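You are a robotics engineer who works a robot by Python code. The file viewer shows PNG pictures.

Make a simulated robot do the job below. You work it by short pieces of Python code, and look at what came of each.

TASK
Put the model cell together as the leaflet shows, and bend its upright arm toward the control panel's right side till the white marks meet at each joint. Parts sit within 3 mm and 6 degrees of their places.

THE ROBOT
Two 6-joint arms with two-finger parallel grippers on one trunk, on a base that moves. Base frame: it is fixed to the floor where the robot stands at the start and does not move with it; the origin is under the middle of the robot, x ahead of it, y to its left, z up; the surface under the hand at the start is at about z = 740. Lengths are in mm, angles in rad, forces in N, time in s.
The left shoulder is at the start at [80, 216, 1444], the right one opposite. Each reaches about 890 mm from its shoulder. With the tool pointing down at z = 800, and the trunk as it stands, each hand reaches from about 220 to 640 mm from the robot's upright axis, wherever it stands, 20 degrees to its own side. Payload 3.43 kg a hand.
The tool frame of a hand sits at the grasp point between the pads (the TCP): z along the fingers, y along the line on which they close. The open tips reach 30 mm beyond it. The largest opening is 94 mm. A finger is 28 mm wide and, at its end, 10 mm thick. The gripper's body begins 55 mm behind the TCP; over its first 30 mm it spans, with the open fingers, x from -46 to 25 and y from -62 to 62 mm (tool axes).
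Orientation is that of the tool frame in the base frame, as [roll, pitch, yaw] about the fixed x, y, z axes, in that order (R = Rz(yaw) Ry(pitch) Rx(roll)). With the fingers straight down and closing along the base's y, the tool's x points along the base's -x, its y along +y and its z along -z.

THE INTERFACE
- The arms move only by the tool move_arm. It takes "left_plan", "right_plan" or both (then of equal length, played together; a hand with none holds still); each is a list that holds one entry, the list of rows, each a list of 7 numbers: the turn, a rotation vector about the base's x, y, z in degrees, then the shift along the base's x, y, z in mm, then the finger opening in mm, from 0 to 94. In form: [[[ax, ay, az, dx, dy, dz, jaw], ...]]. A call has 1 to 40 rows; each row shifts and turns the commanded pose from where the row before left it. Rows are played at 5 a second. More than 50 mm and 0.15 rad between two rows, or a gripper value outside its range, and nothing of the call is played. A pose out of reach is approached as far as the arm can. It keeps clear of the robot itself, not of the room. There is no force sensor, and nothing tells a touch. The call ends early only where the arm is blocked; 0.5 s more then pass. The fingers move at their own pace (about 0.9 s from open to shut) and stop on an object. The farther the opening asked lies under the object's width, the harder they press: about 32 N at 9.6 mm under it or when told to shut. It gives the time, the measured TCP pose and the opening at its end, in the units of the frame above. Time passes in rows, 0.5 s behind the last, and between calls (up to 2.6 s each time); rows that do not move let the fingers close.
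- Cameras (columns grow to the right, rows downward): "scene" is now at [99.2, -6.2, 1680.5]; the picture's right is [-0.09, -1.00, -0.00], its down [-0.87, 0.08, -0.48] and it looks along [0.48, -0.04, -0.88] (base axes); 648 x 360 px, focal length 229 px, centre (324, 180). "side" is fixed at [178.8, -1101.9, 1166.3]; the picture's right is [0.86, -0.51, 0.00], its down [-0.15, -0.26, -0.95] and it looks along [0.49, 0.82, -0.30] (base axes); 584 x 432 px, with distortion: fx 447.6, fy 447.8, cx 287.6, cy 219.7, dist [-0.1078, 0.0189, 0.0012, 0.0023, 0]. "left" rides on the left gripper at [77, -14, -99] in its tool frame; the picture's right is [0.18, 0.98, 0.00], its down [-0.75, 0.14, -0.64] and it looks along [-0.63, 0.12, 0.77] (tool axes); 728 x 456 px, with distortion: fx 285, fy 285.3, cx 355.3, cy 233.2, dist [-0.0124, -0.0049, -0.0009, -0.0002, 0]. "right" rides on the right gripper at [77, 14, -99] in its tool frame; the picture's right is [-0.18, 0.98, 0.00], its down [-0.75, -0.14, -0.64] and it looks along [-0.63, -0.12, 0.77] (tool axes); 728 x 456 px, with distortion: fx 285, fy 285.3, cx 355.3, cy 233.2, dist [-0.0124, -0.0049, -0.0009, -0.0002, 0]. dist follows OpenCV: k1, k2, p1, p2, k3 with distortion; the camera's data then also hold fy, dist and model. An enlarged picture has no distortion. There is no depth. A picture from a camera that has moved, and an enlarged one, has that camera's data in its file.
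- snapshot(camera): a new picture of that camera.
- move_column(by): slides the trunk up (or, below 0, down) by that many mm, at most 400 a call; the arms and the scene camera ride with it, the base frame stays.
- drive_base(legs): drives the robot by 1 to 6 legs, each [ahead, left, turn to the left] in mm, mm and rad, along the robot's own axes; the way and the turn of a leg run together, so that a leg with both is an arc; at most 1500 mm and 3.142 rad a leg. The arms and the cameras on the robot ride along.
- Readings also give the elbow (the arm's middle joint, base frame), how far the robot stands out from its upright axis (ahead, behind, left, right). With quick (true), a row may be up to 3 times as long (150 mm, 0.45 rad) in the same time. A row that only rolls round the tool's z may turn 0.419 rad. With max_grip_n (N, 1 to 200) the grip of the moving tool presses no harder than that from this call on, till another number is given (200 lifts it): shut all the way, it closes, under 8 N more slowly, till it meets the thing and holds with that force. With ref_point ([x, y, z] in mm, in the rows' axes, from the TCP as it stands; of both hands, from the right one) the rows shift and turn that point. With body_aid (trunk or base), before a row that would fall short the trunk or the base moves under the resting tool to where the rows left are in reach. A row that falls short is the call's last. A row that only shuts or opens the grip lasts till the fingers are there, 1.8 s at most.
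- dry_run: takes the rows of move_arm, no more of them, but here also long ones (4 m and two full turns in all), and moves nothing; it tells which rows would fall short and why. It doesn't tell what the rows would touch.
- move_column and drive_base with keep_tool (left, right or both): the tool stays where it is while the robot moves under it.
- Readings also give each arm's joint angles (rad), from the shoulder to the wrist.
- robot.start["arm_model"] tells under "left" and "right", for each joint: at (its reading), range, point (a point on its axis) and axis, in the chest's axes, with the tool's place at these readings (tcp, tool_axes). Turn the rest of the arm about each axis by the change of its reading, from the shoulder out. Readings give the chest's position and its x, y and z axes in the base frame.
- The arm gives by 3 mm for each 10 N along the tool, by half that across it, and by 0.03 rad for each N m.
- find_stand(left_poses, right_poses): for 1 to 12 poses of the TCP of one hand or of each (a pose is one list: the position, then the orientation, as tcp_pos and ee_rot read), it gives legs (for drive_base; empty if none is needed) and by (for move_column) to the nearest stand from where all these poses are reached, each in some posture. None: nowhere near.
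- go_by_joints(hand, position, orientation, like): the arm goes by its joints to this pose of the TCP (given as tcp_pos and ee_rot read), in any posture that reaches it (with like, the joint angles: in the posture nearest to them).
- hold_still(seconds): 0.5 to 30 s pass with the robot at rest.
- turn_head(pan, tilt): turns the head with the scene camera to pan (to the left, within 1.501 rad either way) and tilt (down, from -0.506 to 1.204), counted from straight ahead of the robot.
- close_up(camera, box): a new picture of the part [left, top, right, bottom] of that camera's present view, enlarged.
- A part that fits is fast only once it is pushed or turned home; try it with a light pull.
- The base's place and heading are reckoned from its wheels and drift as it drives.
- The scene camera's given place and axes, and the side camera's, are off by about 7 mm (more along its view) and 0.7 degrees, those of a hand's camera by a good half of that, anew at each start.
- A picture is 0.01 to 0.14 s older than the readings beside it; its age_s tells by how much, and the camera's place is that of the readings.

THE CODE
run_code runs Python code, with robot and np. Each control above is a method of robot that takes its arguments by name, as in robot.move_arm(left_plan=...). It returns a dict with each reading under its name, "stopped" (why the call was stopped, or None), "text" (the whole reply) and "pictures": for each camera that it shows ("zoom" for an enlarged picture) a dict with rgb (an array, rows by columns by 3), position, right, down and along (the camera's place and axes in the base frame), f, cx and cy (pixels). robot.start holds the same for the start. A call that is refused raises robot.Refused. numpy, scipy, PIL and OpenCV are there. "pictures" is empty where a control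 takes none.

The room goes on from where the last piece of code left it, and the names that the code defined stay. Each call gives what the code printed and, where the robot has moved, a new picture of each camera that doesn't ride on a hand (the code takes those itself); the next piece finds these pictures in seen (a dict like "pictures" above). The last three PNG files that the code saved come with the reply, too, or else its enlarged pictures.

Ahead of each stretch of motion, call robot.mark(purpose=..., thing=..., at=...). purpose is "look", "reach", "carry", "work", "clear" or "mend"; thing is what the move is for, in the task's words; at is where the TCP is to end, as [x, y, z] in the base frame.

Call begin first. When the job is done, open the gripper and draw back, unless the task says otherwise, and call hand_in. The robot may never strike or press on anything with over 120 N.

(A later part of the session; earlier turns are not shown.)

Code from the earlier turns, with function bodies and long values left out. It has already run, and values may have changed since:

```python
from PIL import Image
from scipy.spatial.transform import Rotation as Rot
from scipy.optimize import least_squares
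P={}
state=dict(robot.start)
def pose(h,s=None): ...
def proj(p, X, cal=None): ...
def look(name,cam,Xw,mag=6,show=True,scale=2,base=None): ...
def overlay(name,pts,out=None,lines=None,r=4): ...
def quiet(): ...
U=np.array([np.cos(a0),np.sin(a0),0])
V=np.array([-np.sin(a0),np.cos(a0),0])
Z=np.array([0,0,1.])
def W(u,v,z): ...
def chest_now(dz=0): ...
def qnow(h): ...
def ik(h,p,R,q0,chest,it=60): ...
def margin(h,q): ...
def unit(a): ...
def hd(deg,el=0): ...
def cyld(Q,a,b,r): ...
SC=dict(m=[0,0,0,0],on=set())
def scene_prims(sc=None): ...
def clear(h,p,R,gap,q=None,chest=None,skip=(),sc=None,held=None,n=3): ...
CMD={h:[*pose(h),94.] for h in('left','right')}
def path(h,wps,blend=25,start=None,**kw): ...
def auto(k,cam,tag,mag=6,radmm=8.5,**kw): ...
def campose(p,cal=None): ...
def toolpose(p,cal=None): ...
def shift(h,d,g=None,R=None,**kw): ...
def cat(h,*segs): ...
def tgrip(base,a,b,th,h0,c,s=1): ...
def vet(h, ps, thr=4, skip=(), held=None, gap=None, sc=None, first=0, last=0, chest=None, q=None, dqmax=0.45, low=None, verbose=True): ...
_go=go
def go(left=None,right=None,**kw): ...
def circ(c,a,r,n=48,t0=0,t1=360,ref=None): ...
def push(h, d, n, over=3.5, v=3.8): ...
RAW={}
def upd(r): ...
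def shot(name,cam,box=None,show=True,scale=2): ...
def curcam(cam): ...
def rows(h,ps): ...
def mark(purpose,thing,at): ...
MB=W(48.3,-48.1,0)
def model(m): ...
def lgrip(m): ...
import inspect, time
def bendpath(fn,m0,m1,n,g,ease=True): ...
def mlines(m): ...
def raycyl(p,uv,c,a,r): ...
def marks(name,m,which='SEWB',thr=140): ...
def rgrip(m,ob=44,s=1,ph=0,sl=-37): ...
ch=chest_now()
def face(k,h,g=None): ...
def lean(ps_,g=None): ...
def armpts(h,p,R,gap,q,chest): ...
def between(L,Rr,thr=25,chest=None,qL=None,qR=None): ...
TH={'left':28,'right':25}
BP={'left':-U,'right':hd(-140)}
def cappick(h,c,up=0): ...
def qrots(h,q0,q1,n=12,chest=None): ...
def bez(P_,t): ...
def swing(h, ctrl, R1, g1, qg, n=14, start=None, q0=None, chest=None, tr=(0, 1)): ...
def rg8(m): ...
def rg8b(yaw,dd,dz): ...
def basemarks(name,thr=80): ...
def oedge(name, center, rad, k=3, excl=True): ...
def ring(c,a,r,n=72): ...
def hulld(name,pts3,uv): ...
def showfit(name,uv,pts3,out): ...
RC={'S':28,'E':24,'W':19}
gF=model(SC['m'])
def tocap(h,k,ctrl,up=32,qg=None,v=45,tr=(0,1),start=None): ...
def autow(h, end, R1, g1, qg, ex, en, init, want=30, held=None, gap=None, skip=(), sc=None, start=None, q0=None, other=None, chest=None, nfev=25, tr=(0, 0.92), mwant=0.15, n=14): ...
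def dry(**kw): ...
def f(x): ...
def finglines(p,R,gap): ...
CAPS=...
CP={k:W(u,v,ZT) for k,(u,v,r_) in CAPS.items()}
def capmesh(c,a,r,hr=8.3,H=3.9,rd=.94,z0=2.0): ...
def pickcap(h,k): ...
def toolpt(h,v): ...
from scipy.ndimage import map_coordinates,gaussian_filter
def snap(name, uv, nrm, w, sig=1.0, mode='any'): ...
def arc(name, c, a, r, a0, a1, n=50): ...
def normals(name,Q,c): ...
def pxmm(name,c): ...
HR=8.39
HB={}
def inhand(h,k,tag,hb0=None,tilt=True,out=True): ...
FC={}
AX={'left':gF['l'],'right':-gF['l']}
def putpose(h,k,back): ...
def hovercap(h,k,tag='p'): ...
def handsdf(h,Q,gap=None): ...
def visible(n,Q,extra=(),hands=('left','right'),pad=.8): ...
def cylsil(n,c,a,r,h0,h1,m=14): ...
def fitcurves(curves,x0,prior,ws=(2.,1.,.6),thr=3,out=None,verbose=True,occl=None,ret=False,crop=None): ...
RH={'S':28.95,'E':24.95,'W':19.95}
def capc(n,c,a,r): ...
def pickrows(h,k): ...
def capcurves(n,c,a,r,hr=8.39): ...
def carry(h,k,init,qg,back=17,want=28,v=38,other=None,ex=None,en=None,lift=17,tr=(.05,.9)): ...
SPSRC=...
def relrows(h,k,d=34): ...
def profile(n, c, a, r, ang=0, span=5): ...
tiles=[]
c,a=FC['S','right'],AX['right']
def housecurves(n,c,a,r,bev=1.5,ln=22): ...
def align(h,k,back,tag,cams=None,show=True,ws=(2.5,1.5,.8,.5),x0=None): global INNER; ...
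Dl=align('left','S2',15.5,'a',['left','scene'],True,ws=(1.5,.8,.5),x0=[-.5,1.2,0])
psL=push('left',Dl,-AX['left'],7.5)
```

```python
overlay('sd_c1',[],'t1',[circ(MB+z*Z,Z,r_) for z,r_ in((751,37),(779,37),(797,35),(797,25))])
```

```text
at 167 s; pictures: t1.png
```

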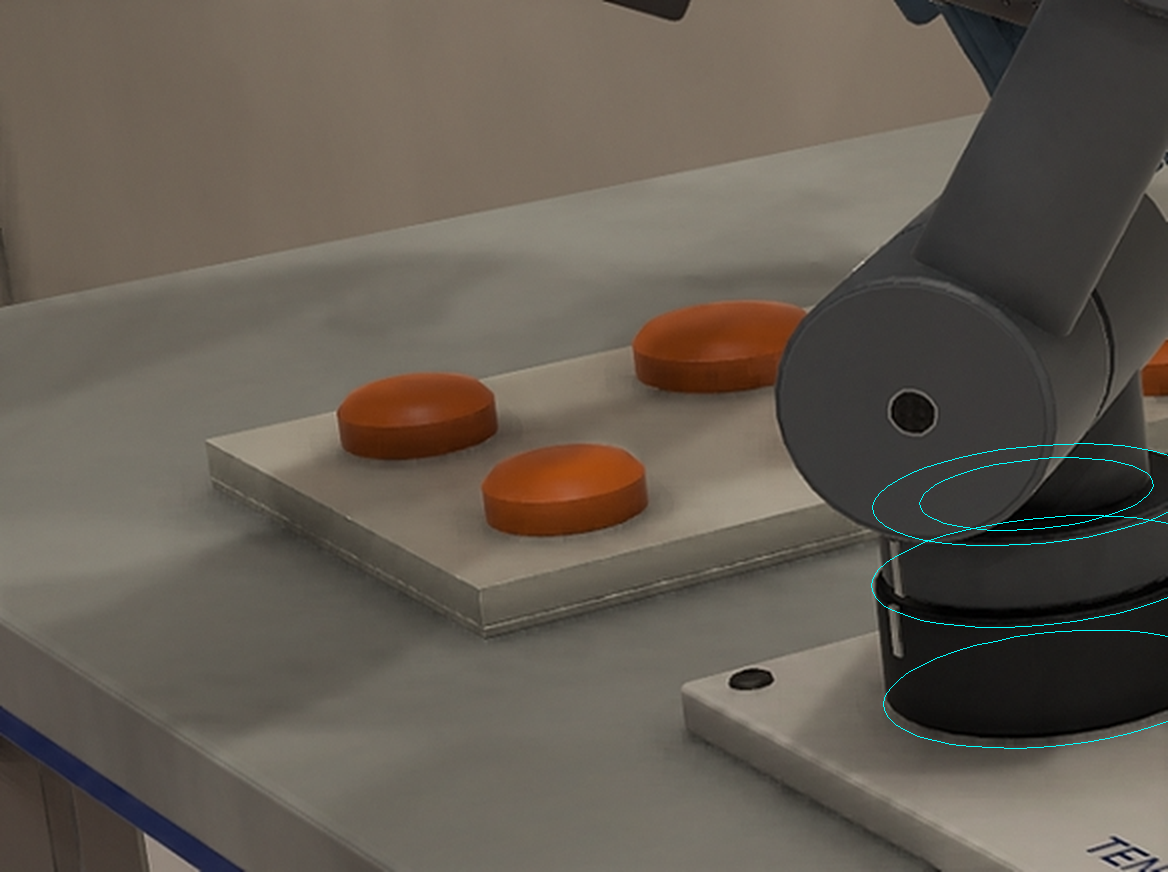

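```python
SPSRC=SPSRC.replace("cyld(Q,MB+750*Z,MB+815*Z,35)","np.minimum(cyld(Q,MB+750*Z,MB+797.5*Z,35.5),cyld(Q,MB+790*Z,MB+815*Z,24.5))"); exec(SPSRC)
seat=(CMD['left'][0]-Dl+.5*AX['left'],CMD['left'][1])
for g_ in(56,62,68): print(g_,clear('left',*seat,g_,skip=('msh',),n=2))
psL=push('left',Dl,-AX['left'],7.5)
vet('left',psL,thr=2.5,skip=(('fing','msh'),('fing','mup')),gap=56); between(psL,None)
mark('carry','large orange cap',putpose('left','S2',0)[0]); go(left=psL)
print('err along push',(pose('left')[0]-CMD['left'][0])@AX['left'])
D1=align('left','S2',0.5,'b',['left','scene'],True,ws=(1.5,.8,.5),x0=[0,0,0]); hb=inhand('left','S2','b',HB['left'],out=False)
def edgezoom(ns,h,j,out='t1'):
    tiles=[]
    for n in ns:
        c,a=FC[j,h],AX[h]; q0=arc(n,c,a,RC[j],5,5,1)[0]; u,v=proj(P[n],q0)/2; k=pxmm(n,q0)/2; w=int(9*k)
        tiles.append(np.array(Image.fromarray(P[n]['rgb']).crop((int(u-w),int(v-w),int(u+w),int(v+w))).resize((460,460),Image.BICUBIC).point(lambda v:int(255*(v/255)**.6))))
    Image.fromarray(np.hstack(tiles)).save(out+'.png')
edgezoom(['aS2_left','bS2_left'],'left','S')
```

```text
56 [(7.1, 'fing', 'mbase'), (35.7, 'body', 'E1')]
62 [(5.9, 'fing', 'mbase'), (35.7, 'body', 'E1')]
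68 [(5.4, 'fing', 'mbase'), (35.7, 'body', 'E1')]
left 7 rows; ik err 0.0 margin 0.24 min|j6| 1.73 max dq 0.01 q end [ 0.1   0.22  1.23  1.37 -1.73  0.18] [(1.4, 6, ('fing', 'mbase')), (33.1, 0, ('body', 'E1')), (38.0, 0, ('body', 'ctray')), (44.8, 1, ('body', 'table'))]
Traceback (most recent call last):
  File "code139", line 5, in <module>
    vet('left',psL,thr=2.5,skip=(('fing','msh'),('fing','mup')),gap=56); between(psL,None)
    ~~~^^^^^^^^^^^^^^^^^^^^^^^^^^^^^^^^^^^^^^^^^^^^^^^^^^^^^^^^^^^^^^^^
  File "code56", line 15, in vet
    assert em<.6 and mm>.01 and dqm<dqmax and not bad,('path refused',em,mm,dqm,bad[:6])
           ^^^^^^^^^^^^^^^^^^^^^^^^^^^^^^^^^^^^^^^^^^
AssertionError: ('path refused', np.float64(0.014764591006269256), np.float64(0.24214206430073548), np.float64(0.013817251463890567), [(6, 'fing', 'mbase', 1.4), (6, 'fing', 'mbase', 2.3)])
at 167 s; pictures: none, as the robot has not moved
```

```python
def pushrows(h,k,D,over):
    ps=push(h,D,-AX[h],over); seat=CMD[h][0]-D; a=AX[h]
    cl=[(p+a*max(0,-1.5-(p-seat)@a),R,g_) for p,R,g_ in ps]
    vet(h,cl,skip=(('fing',{'S':'msh','E':'mel','W':'mwr'}[k[0]]),('fing','mup')),gap=2*RC[k[0]]); return ps
def edgezoom(ns,h,j,out='t1'):
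    tiles=[]
    for n in ns:
        c,a=FC[j,h],AX[h]; q0=arc(n,c,a,RC[j],5,5,1)[0]; u,v=proj(P[n],q0)/2; k=pxmm(n,q0)/2; w=int(9*k)
        tiles.append(np.array(Image.fromarray(P[n]['rgb']).crop((int(u-w),int(v-w),int(u+w),int(v+w))).resize((460,460),Image.BICUBIC).point(lambda v:int(255*(v/255)**.6))))
    Image.fromarray(np.hstack(tiles)).save(out+'.png')
psL=pushrows('left','S2',Dl,7.5); between(psL,None)
mark('carry','large orange cap',putpose('left','S2',0)[0]); go(left=psL)
print('err along push',(pose('left')[0]-CMD['left'][0])@AX['left'])
D1=align('left','S2',0.5,'b',['left','scene'],True,ws=(1.5,.8,.5),x0=[0,0,0]); hb=inhand('left','S2','b',HB['left'],out=False)
edgezoom(['aS2_left','bS2_left'],'left','S')
```

```text
left 7 rows; ik err 0.0 margin 0.24 min|j6| 1.74 max dq 0.01 q end [ 0.11  0.23  1.21  1.37 -1.74  0.17] [(5.6, 4, ('fing', 'mbase')), (33.1, 0, ('body', 'E1')), (38.0, 0, ('body', 'ctray')), (44.8, 1, ('body', 'table'))]
between arms 138 at row 6
left [486.5  49.7 841.6] err [3.96 4.97 0.43] [ 0.09 -0.12  0.47] gap 54.5 q [ 0.11  0.22  1.23  1.37 -1.74  0.19]
right [ 379.  -129.8  840.9] err [0.12 1.69 0.05] [ 0.05  0.13 -0.15] gap 69.7 q [ 0.15 -0.58  1.95  1.51 -0.76  0.31]
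chest [-1.1, -9.0, 1298.7] t 168.2 stopped None
err along push 6.308284189571996
fit [ 0.09 -0.2  -0.    0.77 -0.19  0.61  0.09 -0.26  0.63] n [50, 47, 14, 0, 35, 36, 5, 5, 0, 14, 14, 30] med res 0.078
S2 cap offset d,z,axial [ 0.09 -0.2  -0.  ] tilt 0.49
fit [ 0.15 -0.1  -0.27  0.65 -0.1 ] n [50, 47] med res 0.026
lb_S2 in tool [11.07 -0.06 34.23] [-0.48  0.   -0.88]
at 168 s; pictures: scene, side, f_bS2_left.png, t1.png
```

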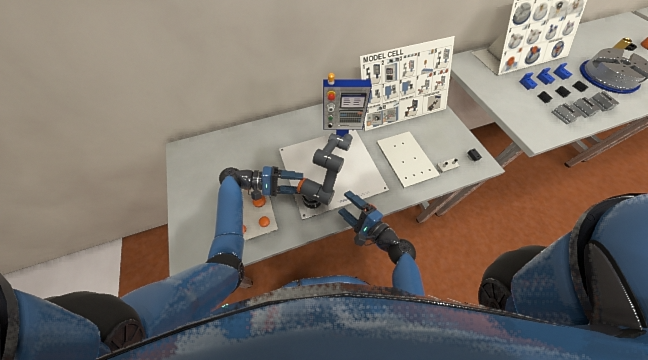

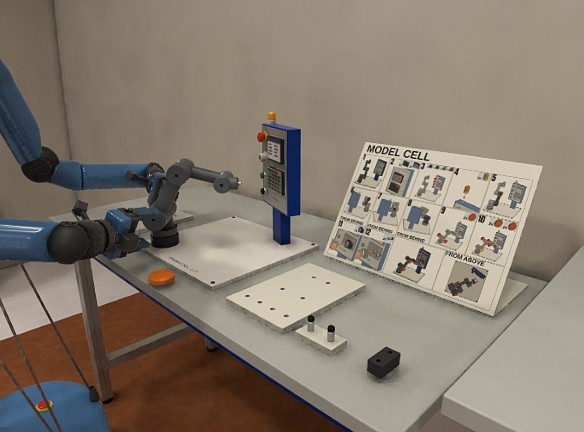

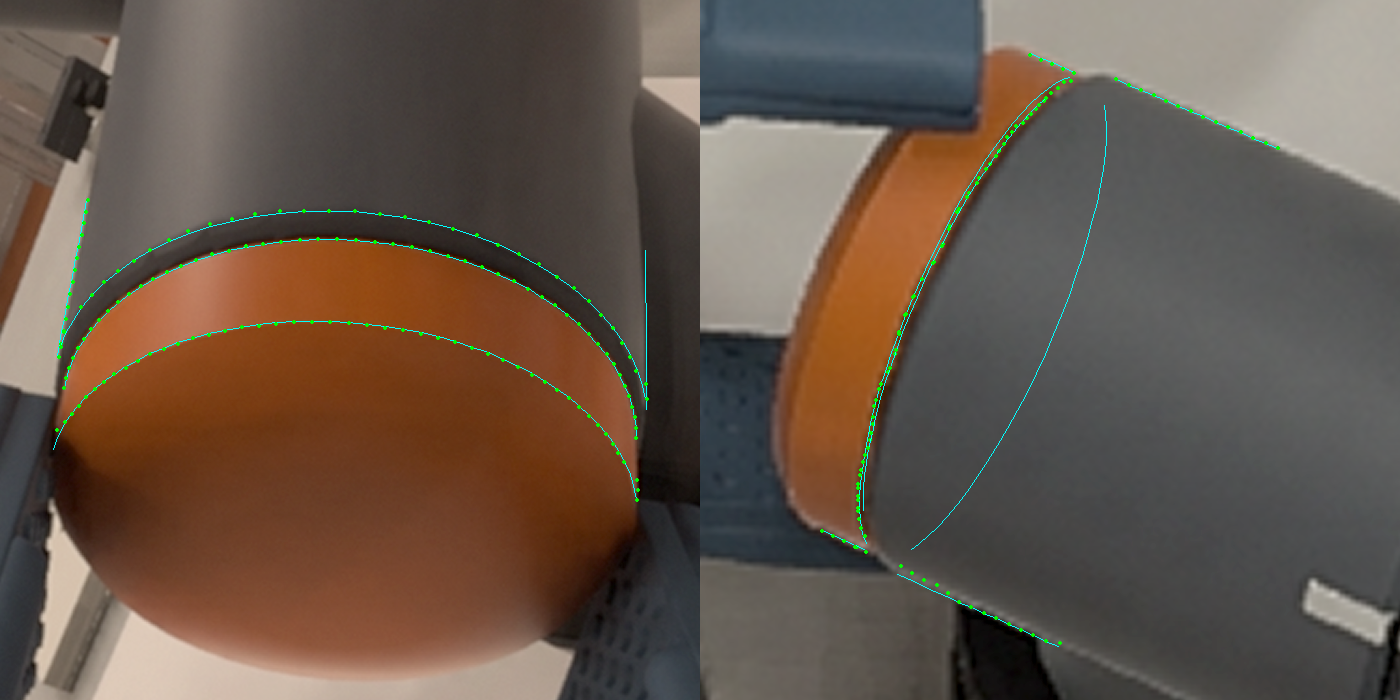

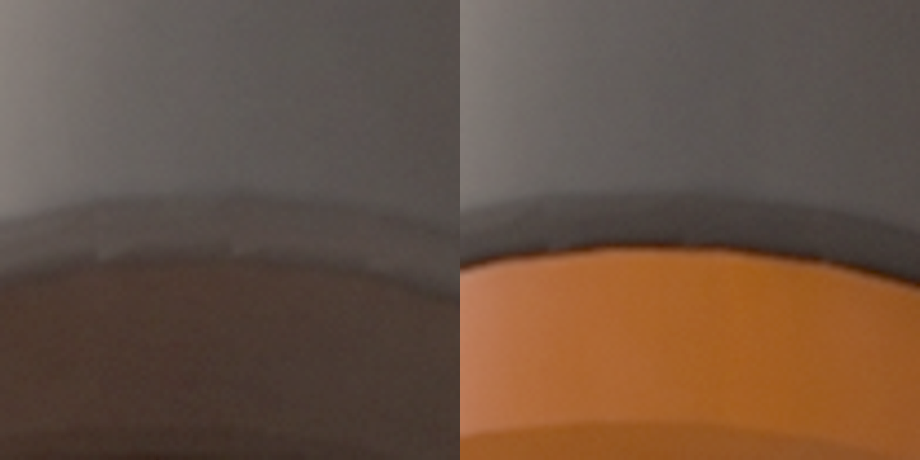

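```python
psL=shift('left',10.8*AX['left'],v=4,acc=3); mark('work','large orange cap',psL[-1][0]); go(left=psL)
print('err along axis',(pose('left')[0]-CMD['left'][0])@AX['left'])
D2=align('left','S2',0.8,'c',['left','scene'],False,ws=(3,1.5,.8,.5),x0=[0,0,0]); hb=inhand('left','S2','c',HB['left'],out=False)
edgezoom(['bS2_left','cS2_left'],'left','S')
```

```text
left [488.8  52.8 841.3] err [ 0.62 -1.14  0.13] [-0.01 -0.01  0.17] gap 54.4 q [ 0.12  0.23  1.21  1.37 -1.75  0.18]
right [ 377.8 -132.8  841.2] err [-1.08 -1.31  0.35] [ 0.08  0.09 -0.17] gap 69.7 q [ 0.15 -0.58  1.95  1.51 -0.76  0.31]
chest [-1.4, -11.4, 1299.6] t 169.5 stopped None
err along axis -0.6468442334146116
fit [ 0.15 -0.33  2.57  0.37  0.53  0.88  0.17 -0.08  0.18] n [49, 47, 14, 2, 33, 36, 5, 5, 0, 14, 14, 30] med res 0.072
S2 cap offset d,z,axial [ 0.15 -0.33  2.57] tilt 0.17
fit [ 0.18  0.   -0.27  0.43 -0.12] n [49, 48] med res 0.035
lc_S2 in tool [11.1   0.04 34.23] [-0.48  0.   -0.88]
at 169 s; pictures: scene, side, t1.png
```

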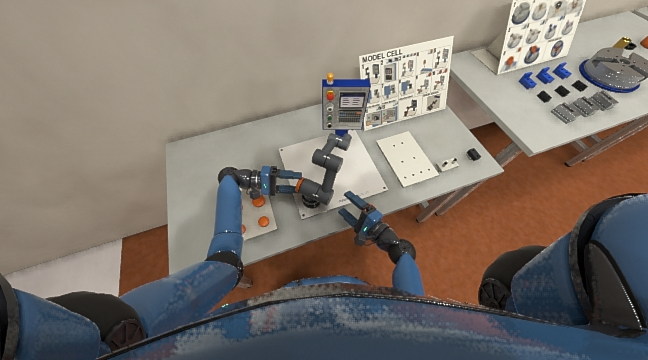

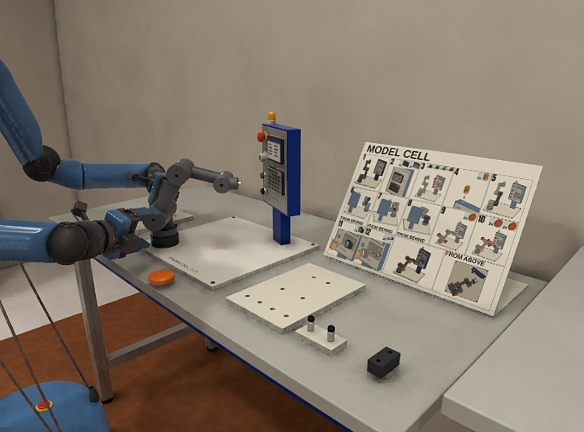

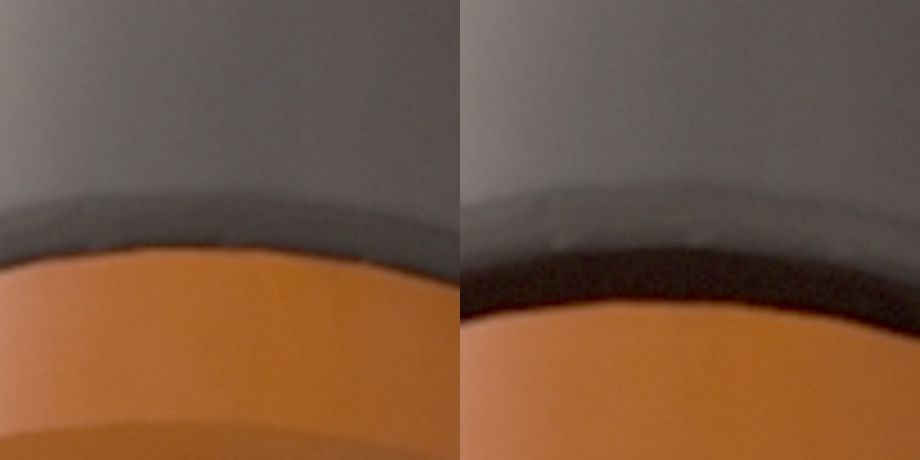

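```python
shot('lf1','side',[425,205,522,277],True,2); shot('lf2','side',[325,215,422,287],True,2)
print([k for k in P if k.startswith(('le','lf','leaf'))][:60])
```

```text
['lf1', 'lf2']
at 169 s; pictures: lf1.png, lf2.png
```

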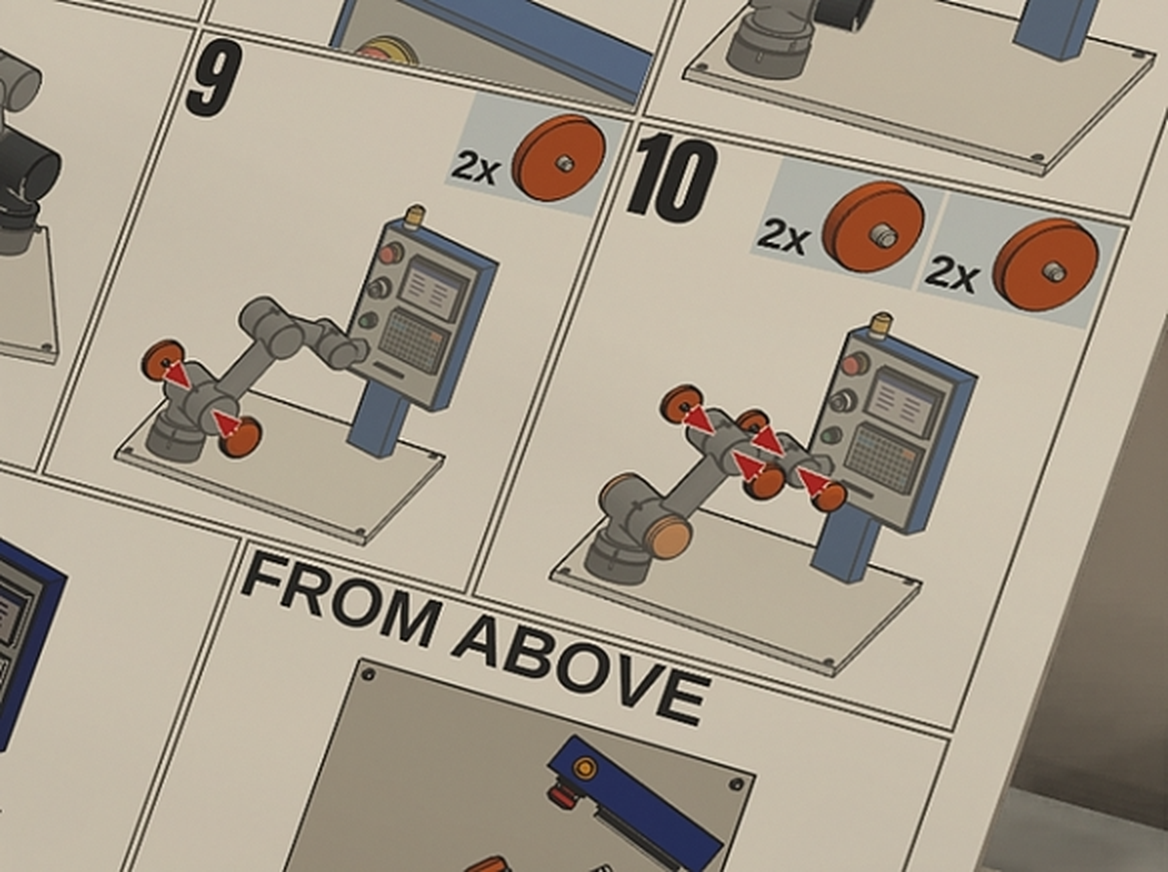

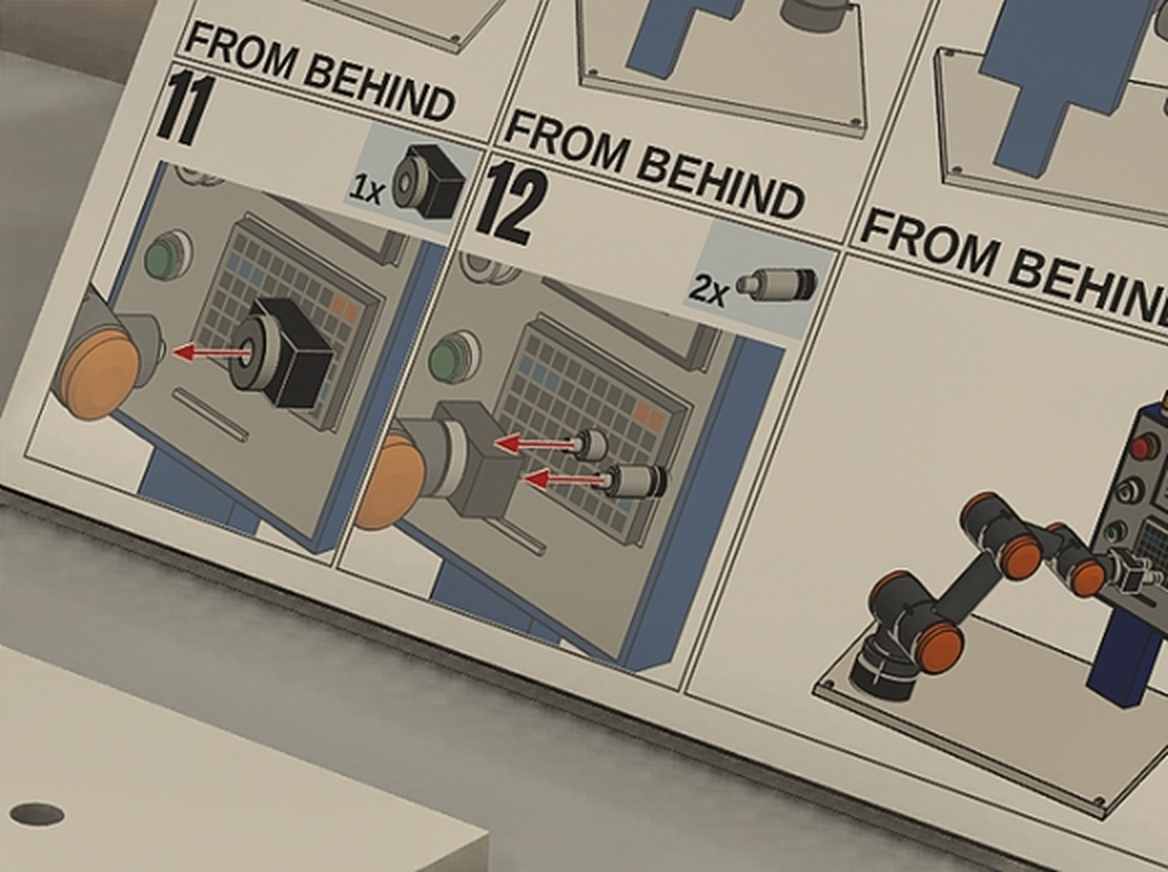

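```python
for k in('sFL','sFR','sBL'): auto(k,'side','chk')
def axv(x): return unit(Z+x[0]*U+x[1]*V)
uv=oedge('fs',np.array([392,-199,752.]),0)
def f(x):
    a=axv(x[3:]); c=W(x[0],x[1],x[2]); return np.r_[hulld('fs',capmesh(c,a,28),uv),(c[2]-28*np.sqrt(1-a[2]**2)-740.9)*2]
for x0 in([-62,-220,747,-.2,0],[-62,-220,747,-.1,-.2],[-62,-220,747,-.2,.2]):
    s=least_squares(f,x0,loss='soft_l1',f_scale=.15,x_scale=[1,1,1,.03,.03]); print(s.x.round(2),np.degrees(np.arccos(axv(s.x[3:])[2])).round(1),np.abs(s.fun).mean().round(3))
xf=s.x
xf=fitcurves(lambda x:[('fs',arc('fs',W(*x[:3]),axv(x[3:]),27.95,-80,80),W(*x[:3]),'any',1),('fs',arc('fs',W(*x[:3])+HR*axv(x[3:]),axv(x[3:]),27.95,-85,85),W(*x[:3])+HR*axv(x[3:]),'any',1)],xf,lambda x:[(x[2]-28*np.sqrt(1-axv(x[3:])[2]**2)-740.9)*2],ws=(1.2,.8,.5),out=['fs'])
print(np.degrees(np.arccos(axv(xf[3:])[2])))
```

```text
chk_sFL off mm [0.75 1.04] dia [1.07 2.08]
chk_sFR off mm [-0.01  0.09] dia [5.41 9.83]
chk_sBL off mm [-0.01 -0.04] dia [4.39 9.71]
[ -58.73 -214.82  742.11   -0.01   -0.02] 1.4 0.149
[ -58.73 -214.82  742.11   -0.01   -0.02] 1.4 0.149
[ -58.73 -214.82  742.11   -0.01   -0.02] 1.4 0.149
fit [ -58.99 -215.63  741.52    0.01    0.02] n [50, 50] med res 0.055
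1.2539403672305678
at 169 s; pictures: f_fs.png
```

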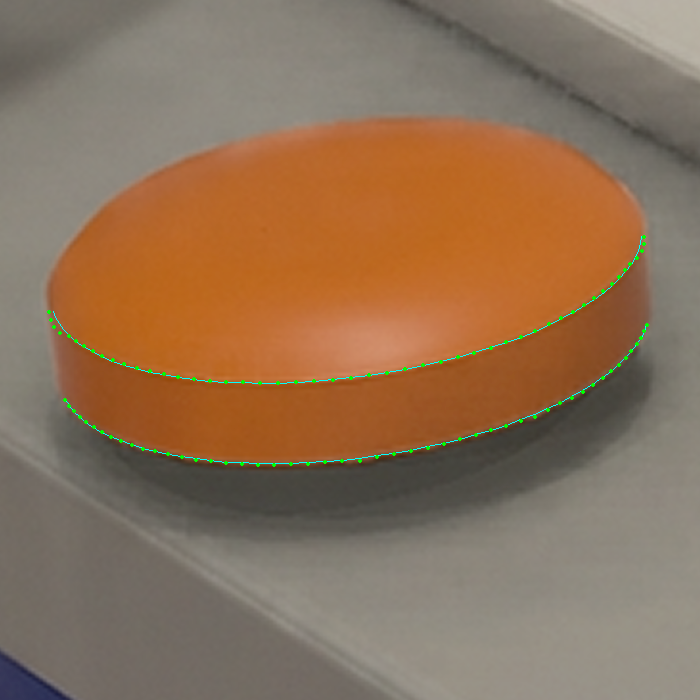

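```python
look('fc','scene',W(-62,-222,750),6,False)
uvs=oedge('fc',W(-40,-228,757),0); uv2=oedge('fs',np.array([392,-199,752.]),0)
def f(x): 
    m_=capmesh(W(*x[:3]),Z,28); r=hulld('fc',m_,uvs); return np.r_[hulld('fs',m_,uv2),r]
for z0,u0,v0 in((741.5,-59,-215.6),(749,-68,-234)):
    s=least_squares(f,[u0,v0,z0],loss='cauchy',f_scale=.3); print(s.x.round(2),np.median(np.abs(s.fun)).round(3))
    if z0>745: sb=s.x
showfit('fc',uvs,[capmesh(W(*sb),Z,28),capmesh(W(-59,-215.6,741.5),Z,28)],'t1')
```

```text
[ -65.84 -228.89  749.05] 0.117
[ -65.84 -228.89  749.05] 0.117
at 169 s; pictures: t1.png
```

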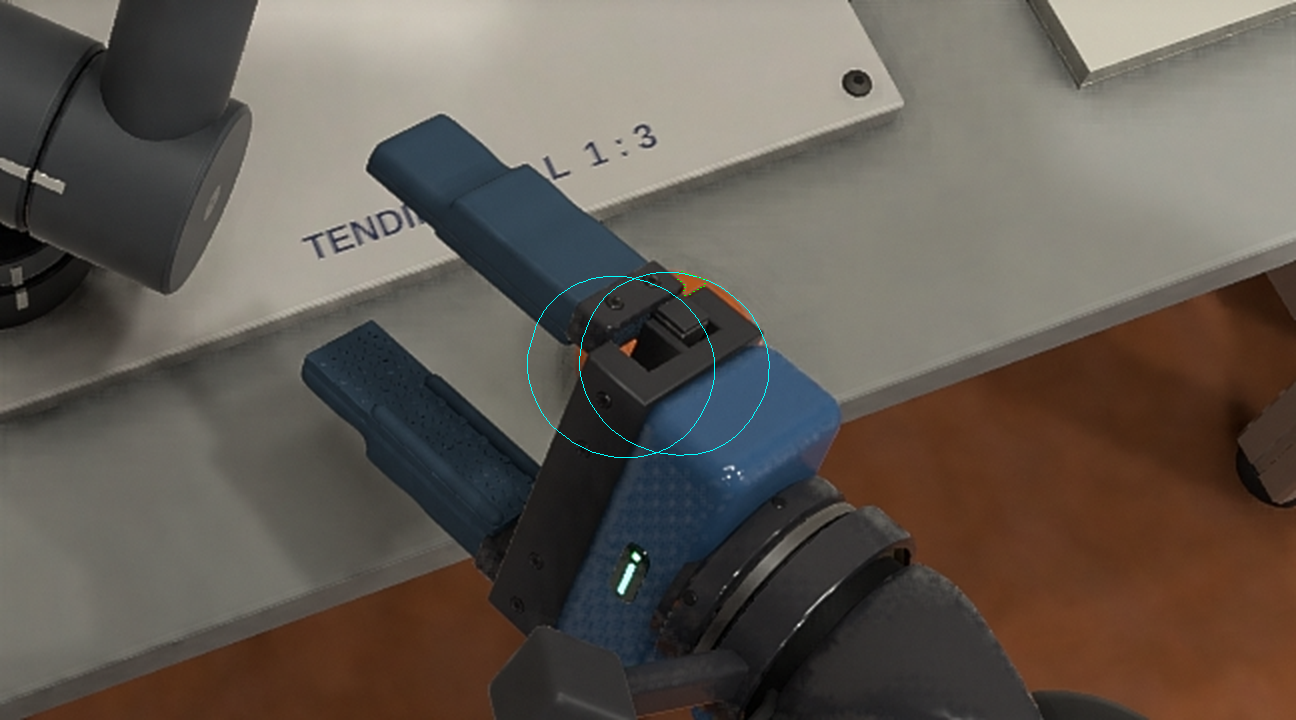

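```python
CF=W(-65.84,-228.9,749.05)
for bdeg in(-166,-140,-110,170,140):
  for th in(25,15):
    p,R=tgrip(CF,Z,hd(bdeg),th,1.2,3,1); q,e=ik('right',p,R,[.1,-.4,1.9,.3,-1.2,0],ch); p2=p+32*Z; q2,e2=ik('right',p2,R,q,ch)
    print(bdeg,th,round(e,1),q.round(2),round(margin('right',q).min(),2),round(margin('right',q2).min(),2),clear('right',p,R,70,q,ch,n=2))
```

```text
-166 25 0.0 [ 0.02 -0.36  2.11  0.12 -1.33 -0.28] 0.45 0.36 [(10.1, 'fing', 'table'), (33.8, 'fing', 'plate')]
-166 15 0.0 [-0.02 -0.25  2.06  0.06 -1.56 -0.23] 0.44 0.34 [(10.2, 'fing', 'table'), (30.9, 'fing', 'plate')]
-140 25 0.0 [ 0.17 -0.3   2.07  0.33 -1.48 -0.85] 0.5 0.41 [(10.1, 'fing', 'table'), (18.6, 'fing', 'plate')]
-140 15 0.0 [ 0.06 -0.22  2.04  0.18 -1.63 -0.73] 0.38 0.28 [(10.2, 'fing', 'table'), (14.8, 'fing', 'plate')]
-110 25 0.0 [ 0.24 -0.18  1.97  0.44 -1.72 -1.38] 0.28 0.19 [(10.1, 'fing', 'table'), (11.9, 'fing', 'plate')]
-110 15 0.0 [ 0.1  -0.15  1.98  0.26 -1.76 -1.27] 0.25 0.15 [(8.1, 'fing', 'plate'), (10.2, 'fing', 'table')]
170 25 0.0 [-0.14 -0.36  2.11 -0.13 -1.34  0.31] 0.45 0.36 [(10.1, 'fing', 'table'), (19.4, 'fing', 'plate')]
170 15 0.0 [-0.1  -0.25  2.06 -0.07 -1.56  0.26] 0.44 0.34 [(10.2, 'fing', 'table'), (15.6, 'fing', 'plate')]
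140 25 0.0 [-0.3  -0.28  2.05 -0.36 -1.53  0.96] 0.48 0.38 [(10.1, 'fing', 'table'), (12.2, 'fing', 'plate')]
140 15 0.0 [-0.18 -0.21  2.03 -0.2  -1.65  0.84] 0.36 0.25 [(8.2, 'fing', 'plate'), (10.2, 'fing', 'table')]
at 169 s; pictures: none, as the robot has not moved
```

```python
BP0=BP['right']; BP['right']=hd(-175)
def cappick(h,c,up=0): return tgrip(np.array(c,float)+up*Z,Z,BP[h],TH[h],1.2,3,1)
CP['S1']=CF
SPSRC2=SPSRC.replace("    return pr","    if 'loose' in on: pr['loose']=lambda Q:cyld(Q,CF-9*Z,CF+15*Z,28)\n    return pr"); exec(SPSRC2); SPSRC=SPSRC2; SC['on'].add('loose')
p,R=cappick('right',CF,30)
w=autow('right',p,R,71,[0,-.4,2.1,0,-1.4,0],15*AX['right']+10*Z,25*Z,[[370,-190,860]],want=25,tr=(0,.95))
psR=path('right',w,blend=10,v=40); vet('right',psR,thr=10); between(None,psR)
mark('mend','fallen large orange cap',cappick('right',CF)[0]); go(right=psR)
tr_=hovercap('right','S1','m')
look('fc','scene',CF,6,False); look('fs','side',CF,6,False); p,R=pose('right'); overlay('fs',[],'t1',finglines(p,R,70)+[circ(CF,Z,28)])
```

```text
autow [ 379. -195.  863.] viol 1.1 len 106.0
right 17 rows; ik err 0.0 margin 0.32 min|j6| 0.81 max dq 0.13 q end [-0.04 -0.36  2.21  0.02 -1.41 -0.06] [(17.8, 16, ('fing', 'loose')), (38.1, 0, ('fing', 'msh')), (39.0, 0, ('fing', 'mup')), (40.1, 16, ('fing', 'table'))]
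between arms 149 at row 0
left [489.   53.1 841.2] err [ 0.82 -0.84  0.03] [-0.01 -0.01  0.17] gap 54.4 q [ 0.12  0.23  1.21  1.37 -1.75  0.18]
right [ 375.3 -144.5  847.4] err [-11.36  68.56  34.17] [ 79.58  -1.63 -35.44] gap 69.7 q [ 0.3  -0.53  2.03  1.27 -1.05  0.24]
chest [-1.6, -11.5, 1299.6] t 170.5 stopped None
fit [ 12.67  -3.62 -27.32] n [7, 6] med res 0.081
true tool [ 362.11 -139.31  873.78] CMD [ 386.66 -213.06  813.23] diff [-24.54  73.75  60.55]
at 171 s; pictures: scene, side, f_rm_S1.png, t1.png
```

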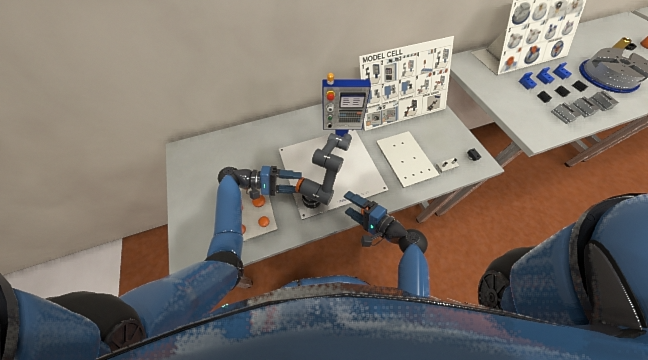

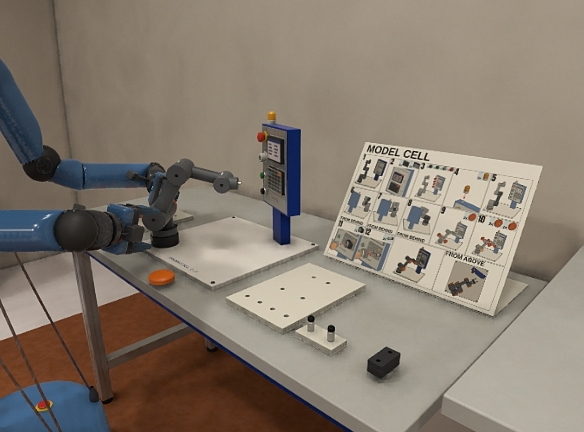

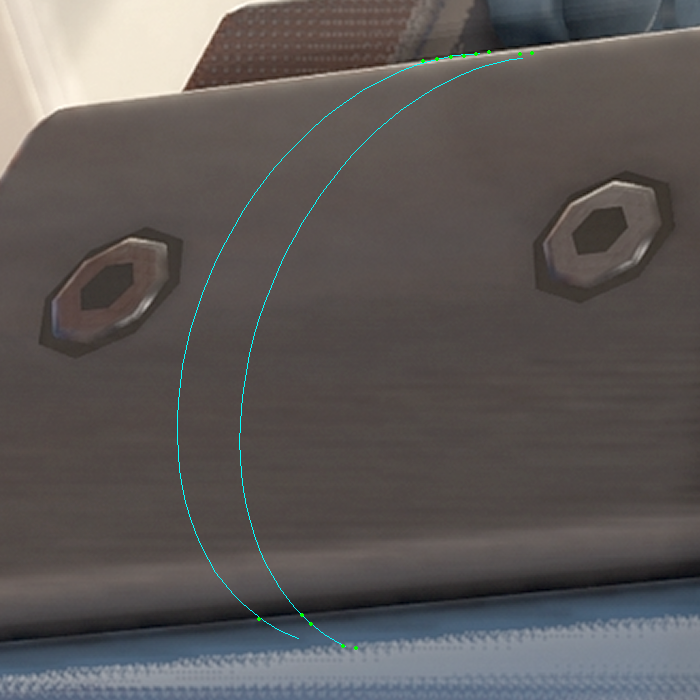

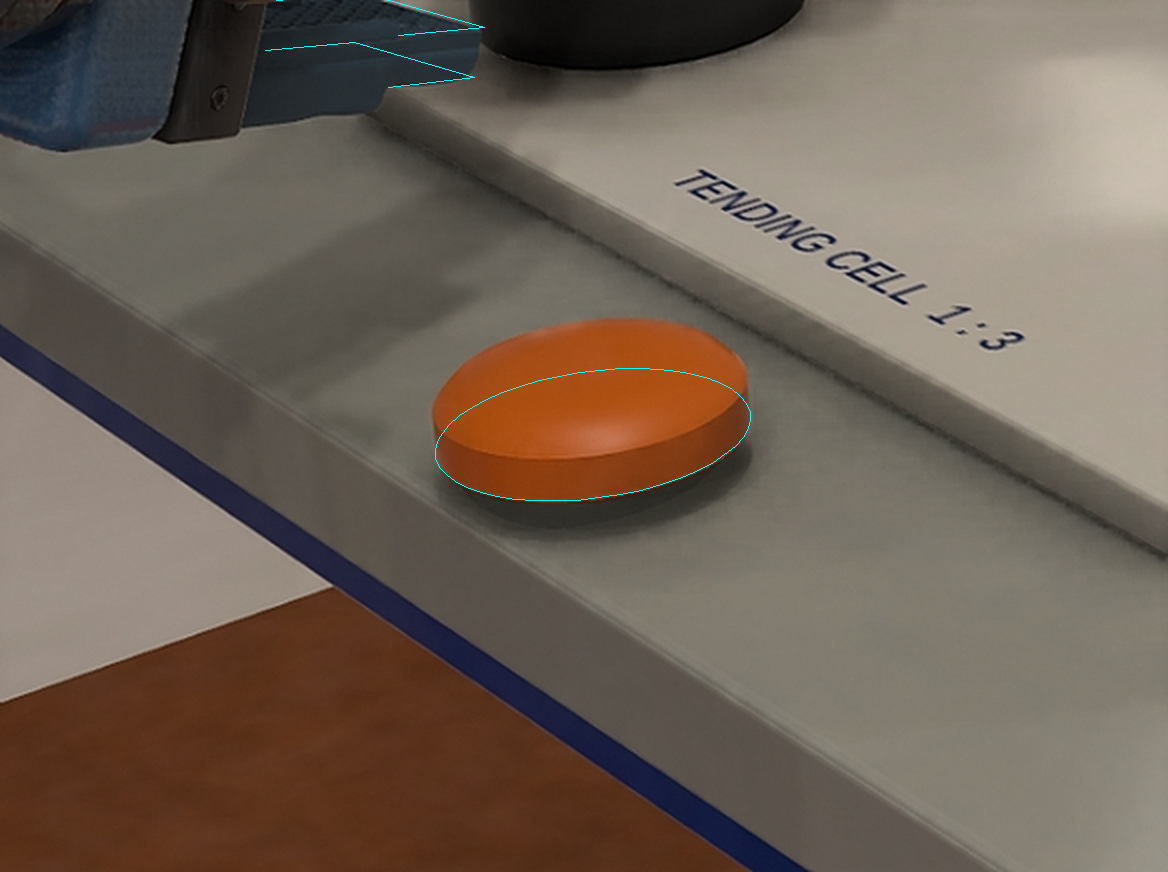

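```python
print(state['text'][:1500]); print([k for k in state]); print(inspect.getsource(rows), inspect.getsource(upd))
for a in psR[:5]: print(a[0].round(1),np.degrees(Rot.from_matrix(pose('right')[1]@a[1].T).as_rotvec()).round(1))
```

```text
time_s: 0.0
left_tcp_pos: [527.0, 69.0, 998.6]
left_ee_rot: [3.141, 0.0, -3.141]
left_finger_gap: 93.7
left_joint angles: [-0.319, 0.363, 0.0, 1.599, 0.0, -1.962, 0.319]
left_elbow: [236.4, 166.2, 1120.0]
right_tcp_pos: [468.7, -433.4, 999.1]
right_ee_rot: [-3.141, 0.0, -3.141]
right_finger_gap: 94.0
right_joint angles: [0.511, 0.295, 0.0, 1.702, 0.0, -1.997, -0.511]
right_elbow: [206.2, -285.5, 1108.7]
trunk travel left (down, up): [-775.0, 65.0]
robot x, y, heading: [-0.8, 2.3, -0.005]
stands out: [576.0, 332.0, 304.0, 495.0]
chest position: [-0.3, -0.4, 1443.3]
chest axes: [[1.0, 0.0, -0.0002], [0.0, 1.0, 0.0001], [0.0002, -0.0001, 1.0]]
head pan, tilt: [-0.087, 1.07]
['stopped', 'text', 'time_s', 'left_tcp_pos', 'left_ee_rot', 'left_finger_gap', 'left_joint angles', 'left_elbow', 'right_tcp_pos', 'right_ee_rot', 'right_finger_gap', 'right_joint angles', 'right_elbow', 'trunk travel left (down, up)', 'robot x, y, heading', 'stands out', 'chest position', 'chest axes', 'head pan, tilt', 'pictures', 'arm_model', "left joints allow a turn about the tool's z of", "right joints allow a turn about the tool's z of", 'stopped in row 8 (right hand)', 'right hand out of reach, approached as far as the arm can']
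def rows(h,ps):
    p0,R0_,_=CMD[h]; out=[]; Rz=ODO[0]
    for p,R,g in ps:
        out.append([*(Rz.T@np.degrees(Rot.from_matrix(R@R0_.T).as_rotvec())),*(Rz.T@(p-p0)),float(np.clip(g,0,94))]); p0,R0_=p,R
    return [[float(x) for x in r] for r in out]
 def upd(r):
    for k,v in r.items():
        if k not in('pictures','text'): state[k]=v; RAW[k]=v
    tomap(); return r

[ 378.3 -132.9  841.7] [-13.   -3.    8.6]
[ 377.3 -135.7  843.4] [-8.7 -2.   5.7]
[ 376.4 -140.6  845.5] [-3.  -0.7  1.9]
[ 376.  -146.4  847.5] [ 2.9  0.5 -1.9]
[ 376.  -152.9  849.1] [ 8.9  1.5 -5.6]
at 171 s; pictures: none, as the robot has not moved
```

```python
t,R=pose('right'); CMD['right']=[t,R,70.]
for k in[k for k in state if 'out of reach' in k or 'stopped in row' in k]: print(k,state.pop(k)); RAW.pop(k,None)
print(state['right_elbow'])
def dry(quietly=False,**kw):
    n=max(len(p) for p in kw.values()); r=robot.dry_run(**{h+'_plan':[rows(h,list(p)+[p[-1]]*(n-len(p)))] for h,p in kw.items()})
    ok='every row is in reach' in r['text']
    if not(ok and quietly): print(r['text'][:500])
    return ok
def go(left=None,right=None,check=True,**kw):
    pl_={h:p for h,p in(('left',left),('right',right)) if p is not None}
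    if check and max(len(p) for p in pl_.values())<=40: assert dry(True,**pl_),'dry run'
    r=_go(left,right,**kw); short=[k for k in r if 'out of reach' in k]
    if r['stopped'] or short:
        print(r['text'][:400])
        for h in pl_: t,R=pose(h); CMD[h]=[t,R,CMD[h][2]]
        raise RuntimeError('stopped')
    return r
p,R=cappick('right',CF,30); p0,R0,_=CMD['right']
for c1 in([405,-140,865],[415,-150,880]):
    w=swing('right',[np.array(c1,float),np.array([405,-190,865.]),p+15*Z,p],R,71,[0,-.4,2.1,0,-1.4,0],tr=(0,.95))
    psR=path('right',w,blend=10,v=40); q=qnow('right'); qs=[]
    for a in psR: q,_=ik('right',a[0],a[1],q,chest_now()); qs.append(q[:3])
    print(np.round(qs,2).T)
    try: vet('right',psR,thr=10)
    except AssertionError as e: print(e); continue
    if dry(right=psR): break
quiet()
```

```text
stopped in row 8 (right hand) the arm was blocked; the commanded pose is now the measured one
right hand out of reach, approached as far as the arm can row 4 (row 4: the arm would meet the robot's body; short by 3.0 mm and 0.07 rad)
[-68.8, -179.1, 969.5]
[[ 0.3   0.29  0.28  0.27  0.27  0.26  0.25  0.24  0.21  0.18  0.14  0.09  0.03 -0.01 -0.04]
 [-0.52 -0.5  -0.46 -0.43 -0.4  -0.37 -0.35 -0.34 -0.33 -0.33 -0.33 -0.34 -0.35 -0.35 -0.36]
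 [ 2.04  2.07  2.1   2.12  2.15  2.17  2.18  2.2   2.21  2.22  2.23  2.23  2.22  2.22  2.21]]
right 15 rows; ik err 0.0 margin 0.34 min|j6| 1.07 max dq 0.11 q end [-0.04 -0.36  2.21  0.02 -1.41 -0.06] [(17.8, 14, ('fing', 'loose')), (33.0, 3, ('fing', 'mup')), (33.4, 3, ('fing', 'msh')), (40.1, 14, ('fing', 'table'))]
every row is in reach
at 171 s; pictures: scene, side, q.png
```

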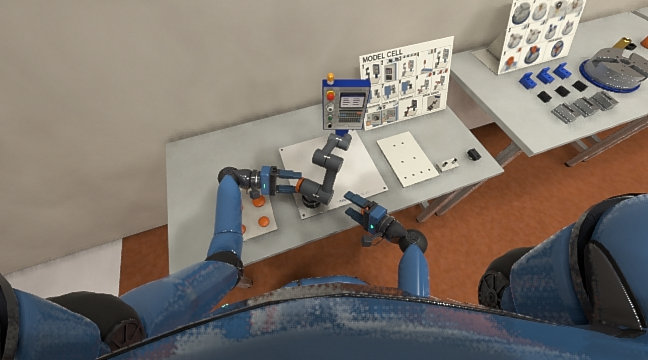

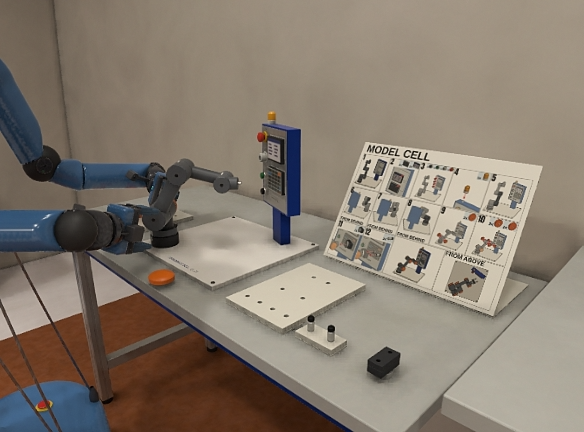

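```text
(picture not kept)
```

```python
between(None,psR); mark('mend','fallen large orange cap',cappick('right',CF)[0]); go(right=psR)
tr_=hovercap('right','S1','m')
look('fs','side',CF+20*Z,6,False); p,R=pose('right'); overlay('fs',[],'t1',finglines(p,R,70)+[circ(CF,Z,28)])
```

```text
between arms 143 at row 3
left [489.   53.  841.3] err [ 0.82 -0.94  0.13] [ 0.04 -0.01  0.21] gap 54.4 q [ 0.12  0.23  1.21  1.37 -1.75  0.18]
right [ 386.8 -212.9  812.5] err [ 0.14  0.16 -0.73] [-0.03 -0.04 -0.2 ] gap 70.7 q [-0.04 -0.35  2.2   0.02 -1.41 -0.05]
chest [-1.8, -11.5, 1299.6] t 174.0 stopped None
fit [-1.17  0.84 -1.57] n [50, 45] med res 0.029
true tool [ 387.15 -212.94  813.54] CMD [ 386.66 -213.06  813.23] diff [0.5  0.12 0.31]
at 174 s; pictures: scene, side, f_rm_S1.png, t1.png
```

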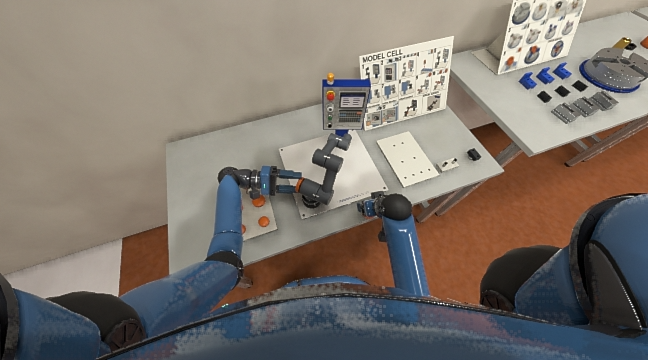

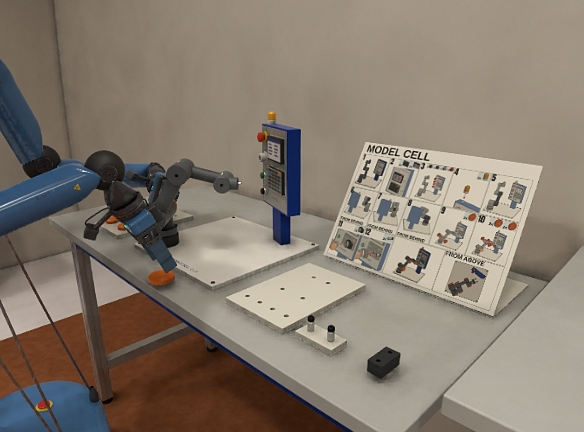

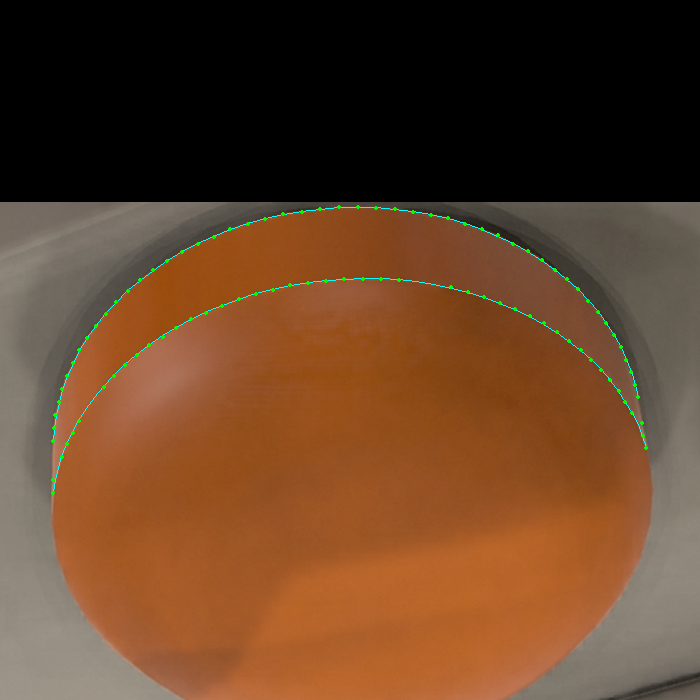

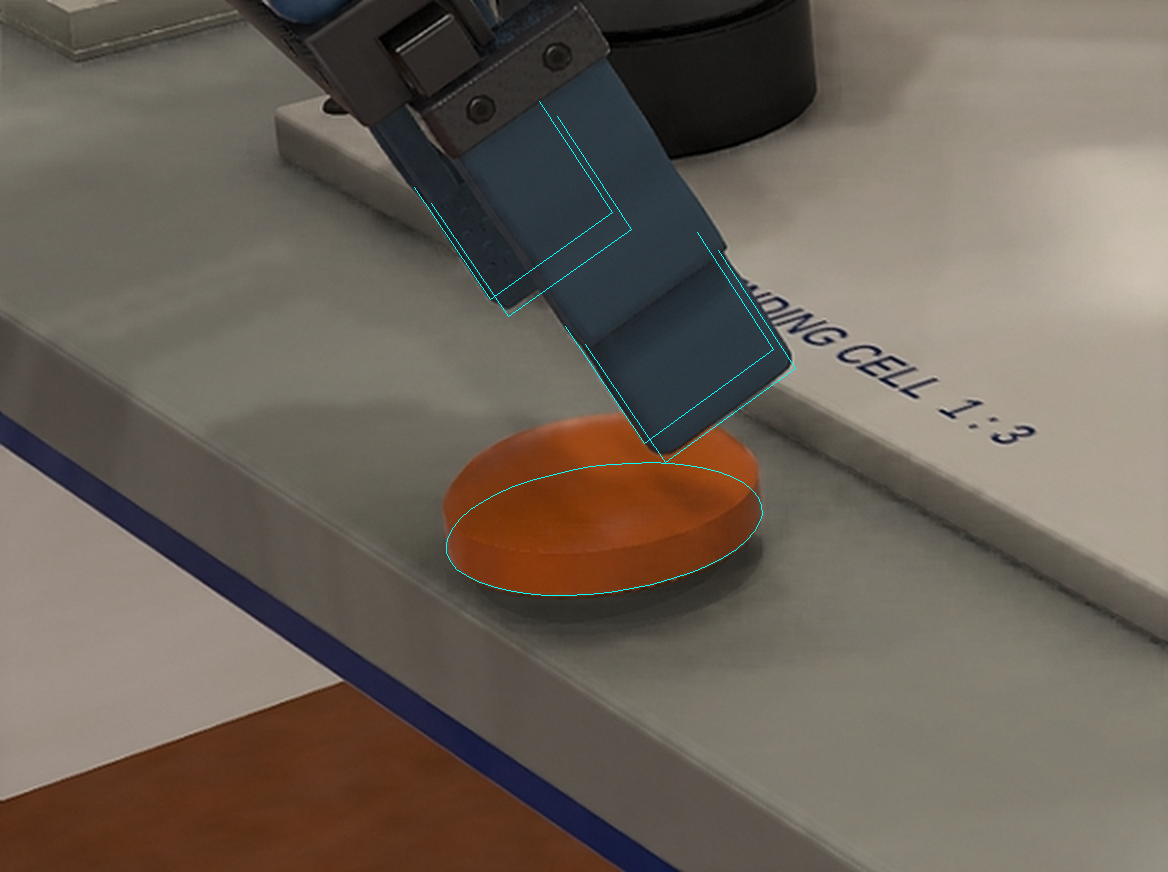

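```python
CMD['right'][0]=tr_
def pickrows(h,k):
    p,R=cappick(h,CP[k]); r_=CAPS[k][2]
    ps=cat(h,([(p,R,2*r_+11)],dict(v=11,v1=3,acc=6)),2*r_+11,2*r_-11); vet(h,ps[:-1],thr=3,skip=(('fing','ctray'),)); return ps
psR=pickrows('right','S1'); mark('mend','fallen large orange cap',psR[-1][0]); go(right=psR)
HB['right']=inhand('right','S1','m2',tilt=True,out=True)
p,R=cappick('right',CP['S1']); print('nominal',R.T@(CP['S1']-p),R.T@Z)
```

```text
right 5 rows; ik err 0.0 margin 0.38 min|j6| 1.32 max dq 0.03 q end [-0.04 -0.37  2.12  0.02 -1.32 -0.06] [(5.5, 3, ('fing', 'loose')), (10.1, 3, ('fing', 'table')), (27.8, 3, ('fing', 'plate')), (62.2, 3, ('body', 'loose'))]
left [489.   52.9 841.3] err [ 0.82 -1.04  0.13] [-0.07 -0.    0.24] gap 54.4 q [ 0.12  0.23  1.21  1.37 -1.75  0.18]
right [ 387.2 -211.4  781.8] err [ 0.54  1.66 -1.43] [-0.03 -0.04 -0.2 ] gap 54.4 q [-0.04 -0.36  2.11  0.02 -1.31 -0.05]
chest [-1.6, -11.5, 1299.6] t 175.8 stopped None
fit [ 0.42  0.09 -0.3  -0.07  0.12] n [50, 33] med res 0.025
rm2_S1 in tool [11.91  0.09 32.05] [-0.42 -0.   -0.91]
nominal [11.49 -0.   32.36] [-0.42  0.   -0.91]
at 176 s; pictures: scene, side, f_rm2_S1.png
```

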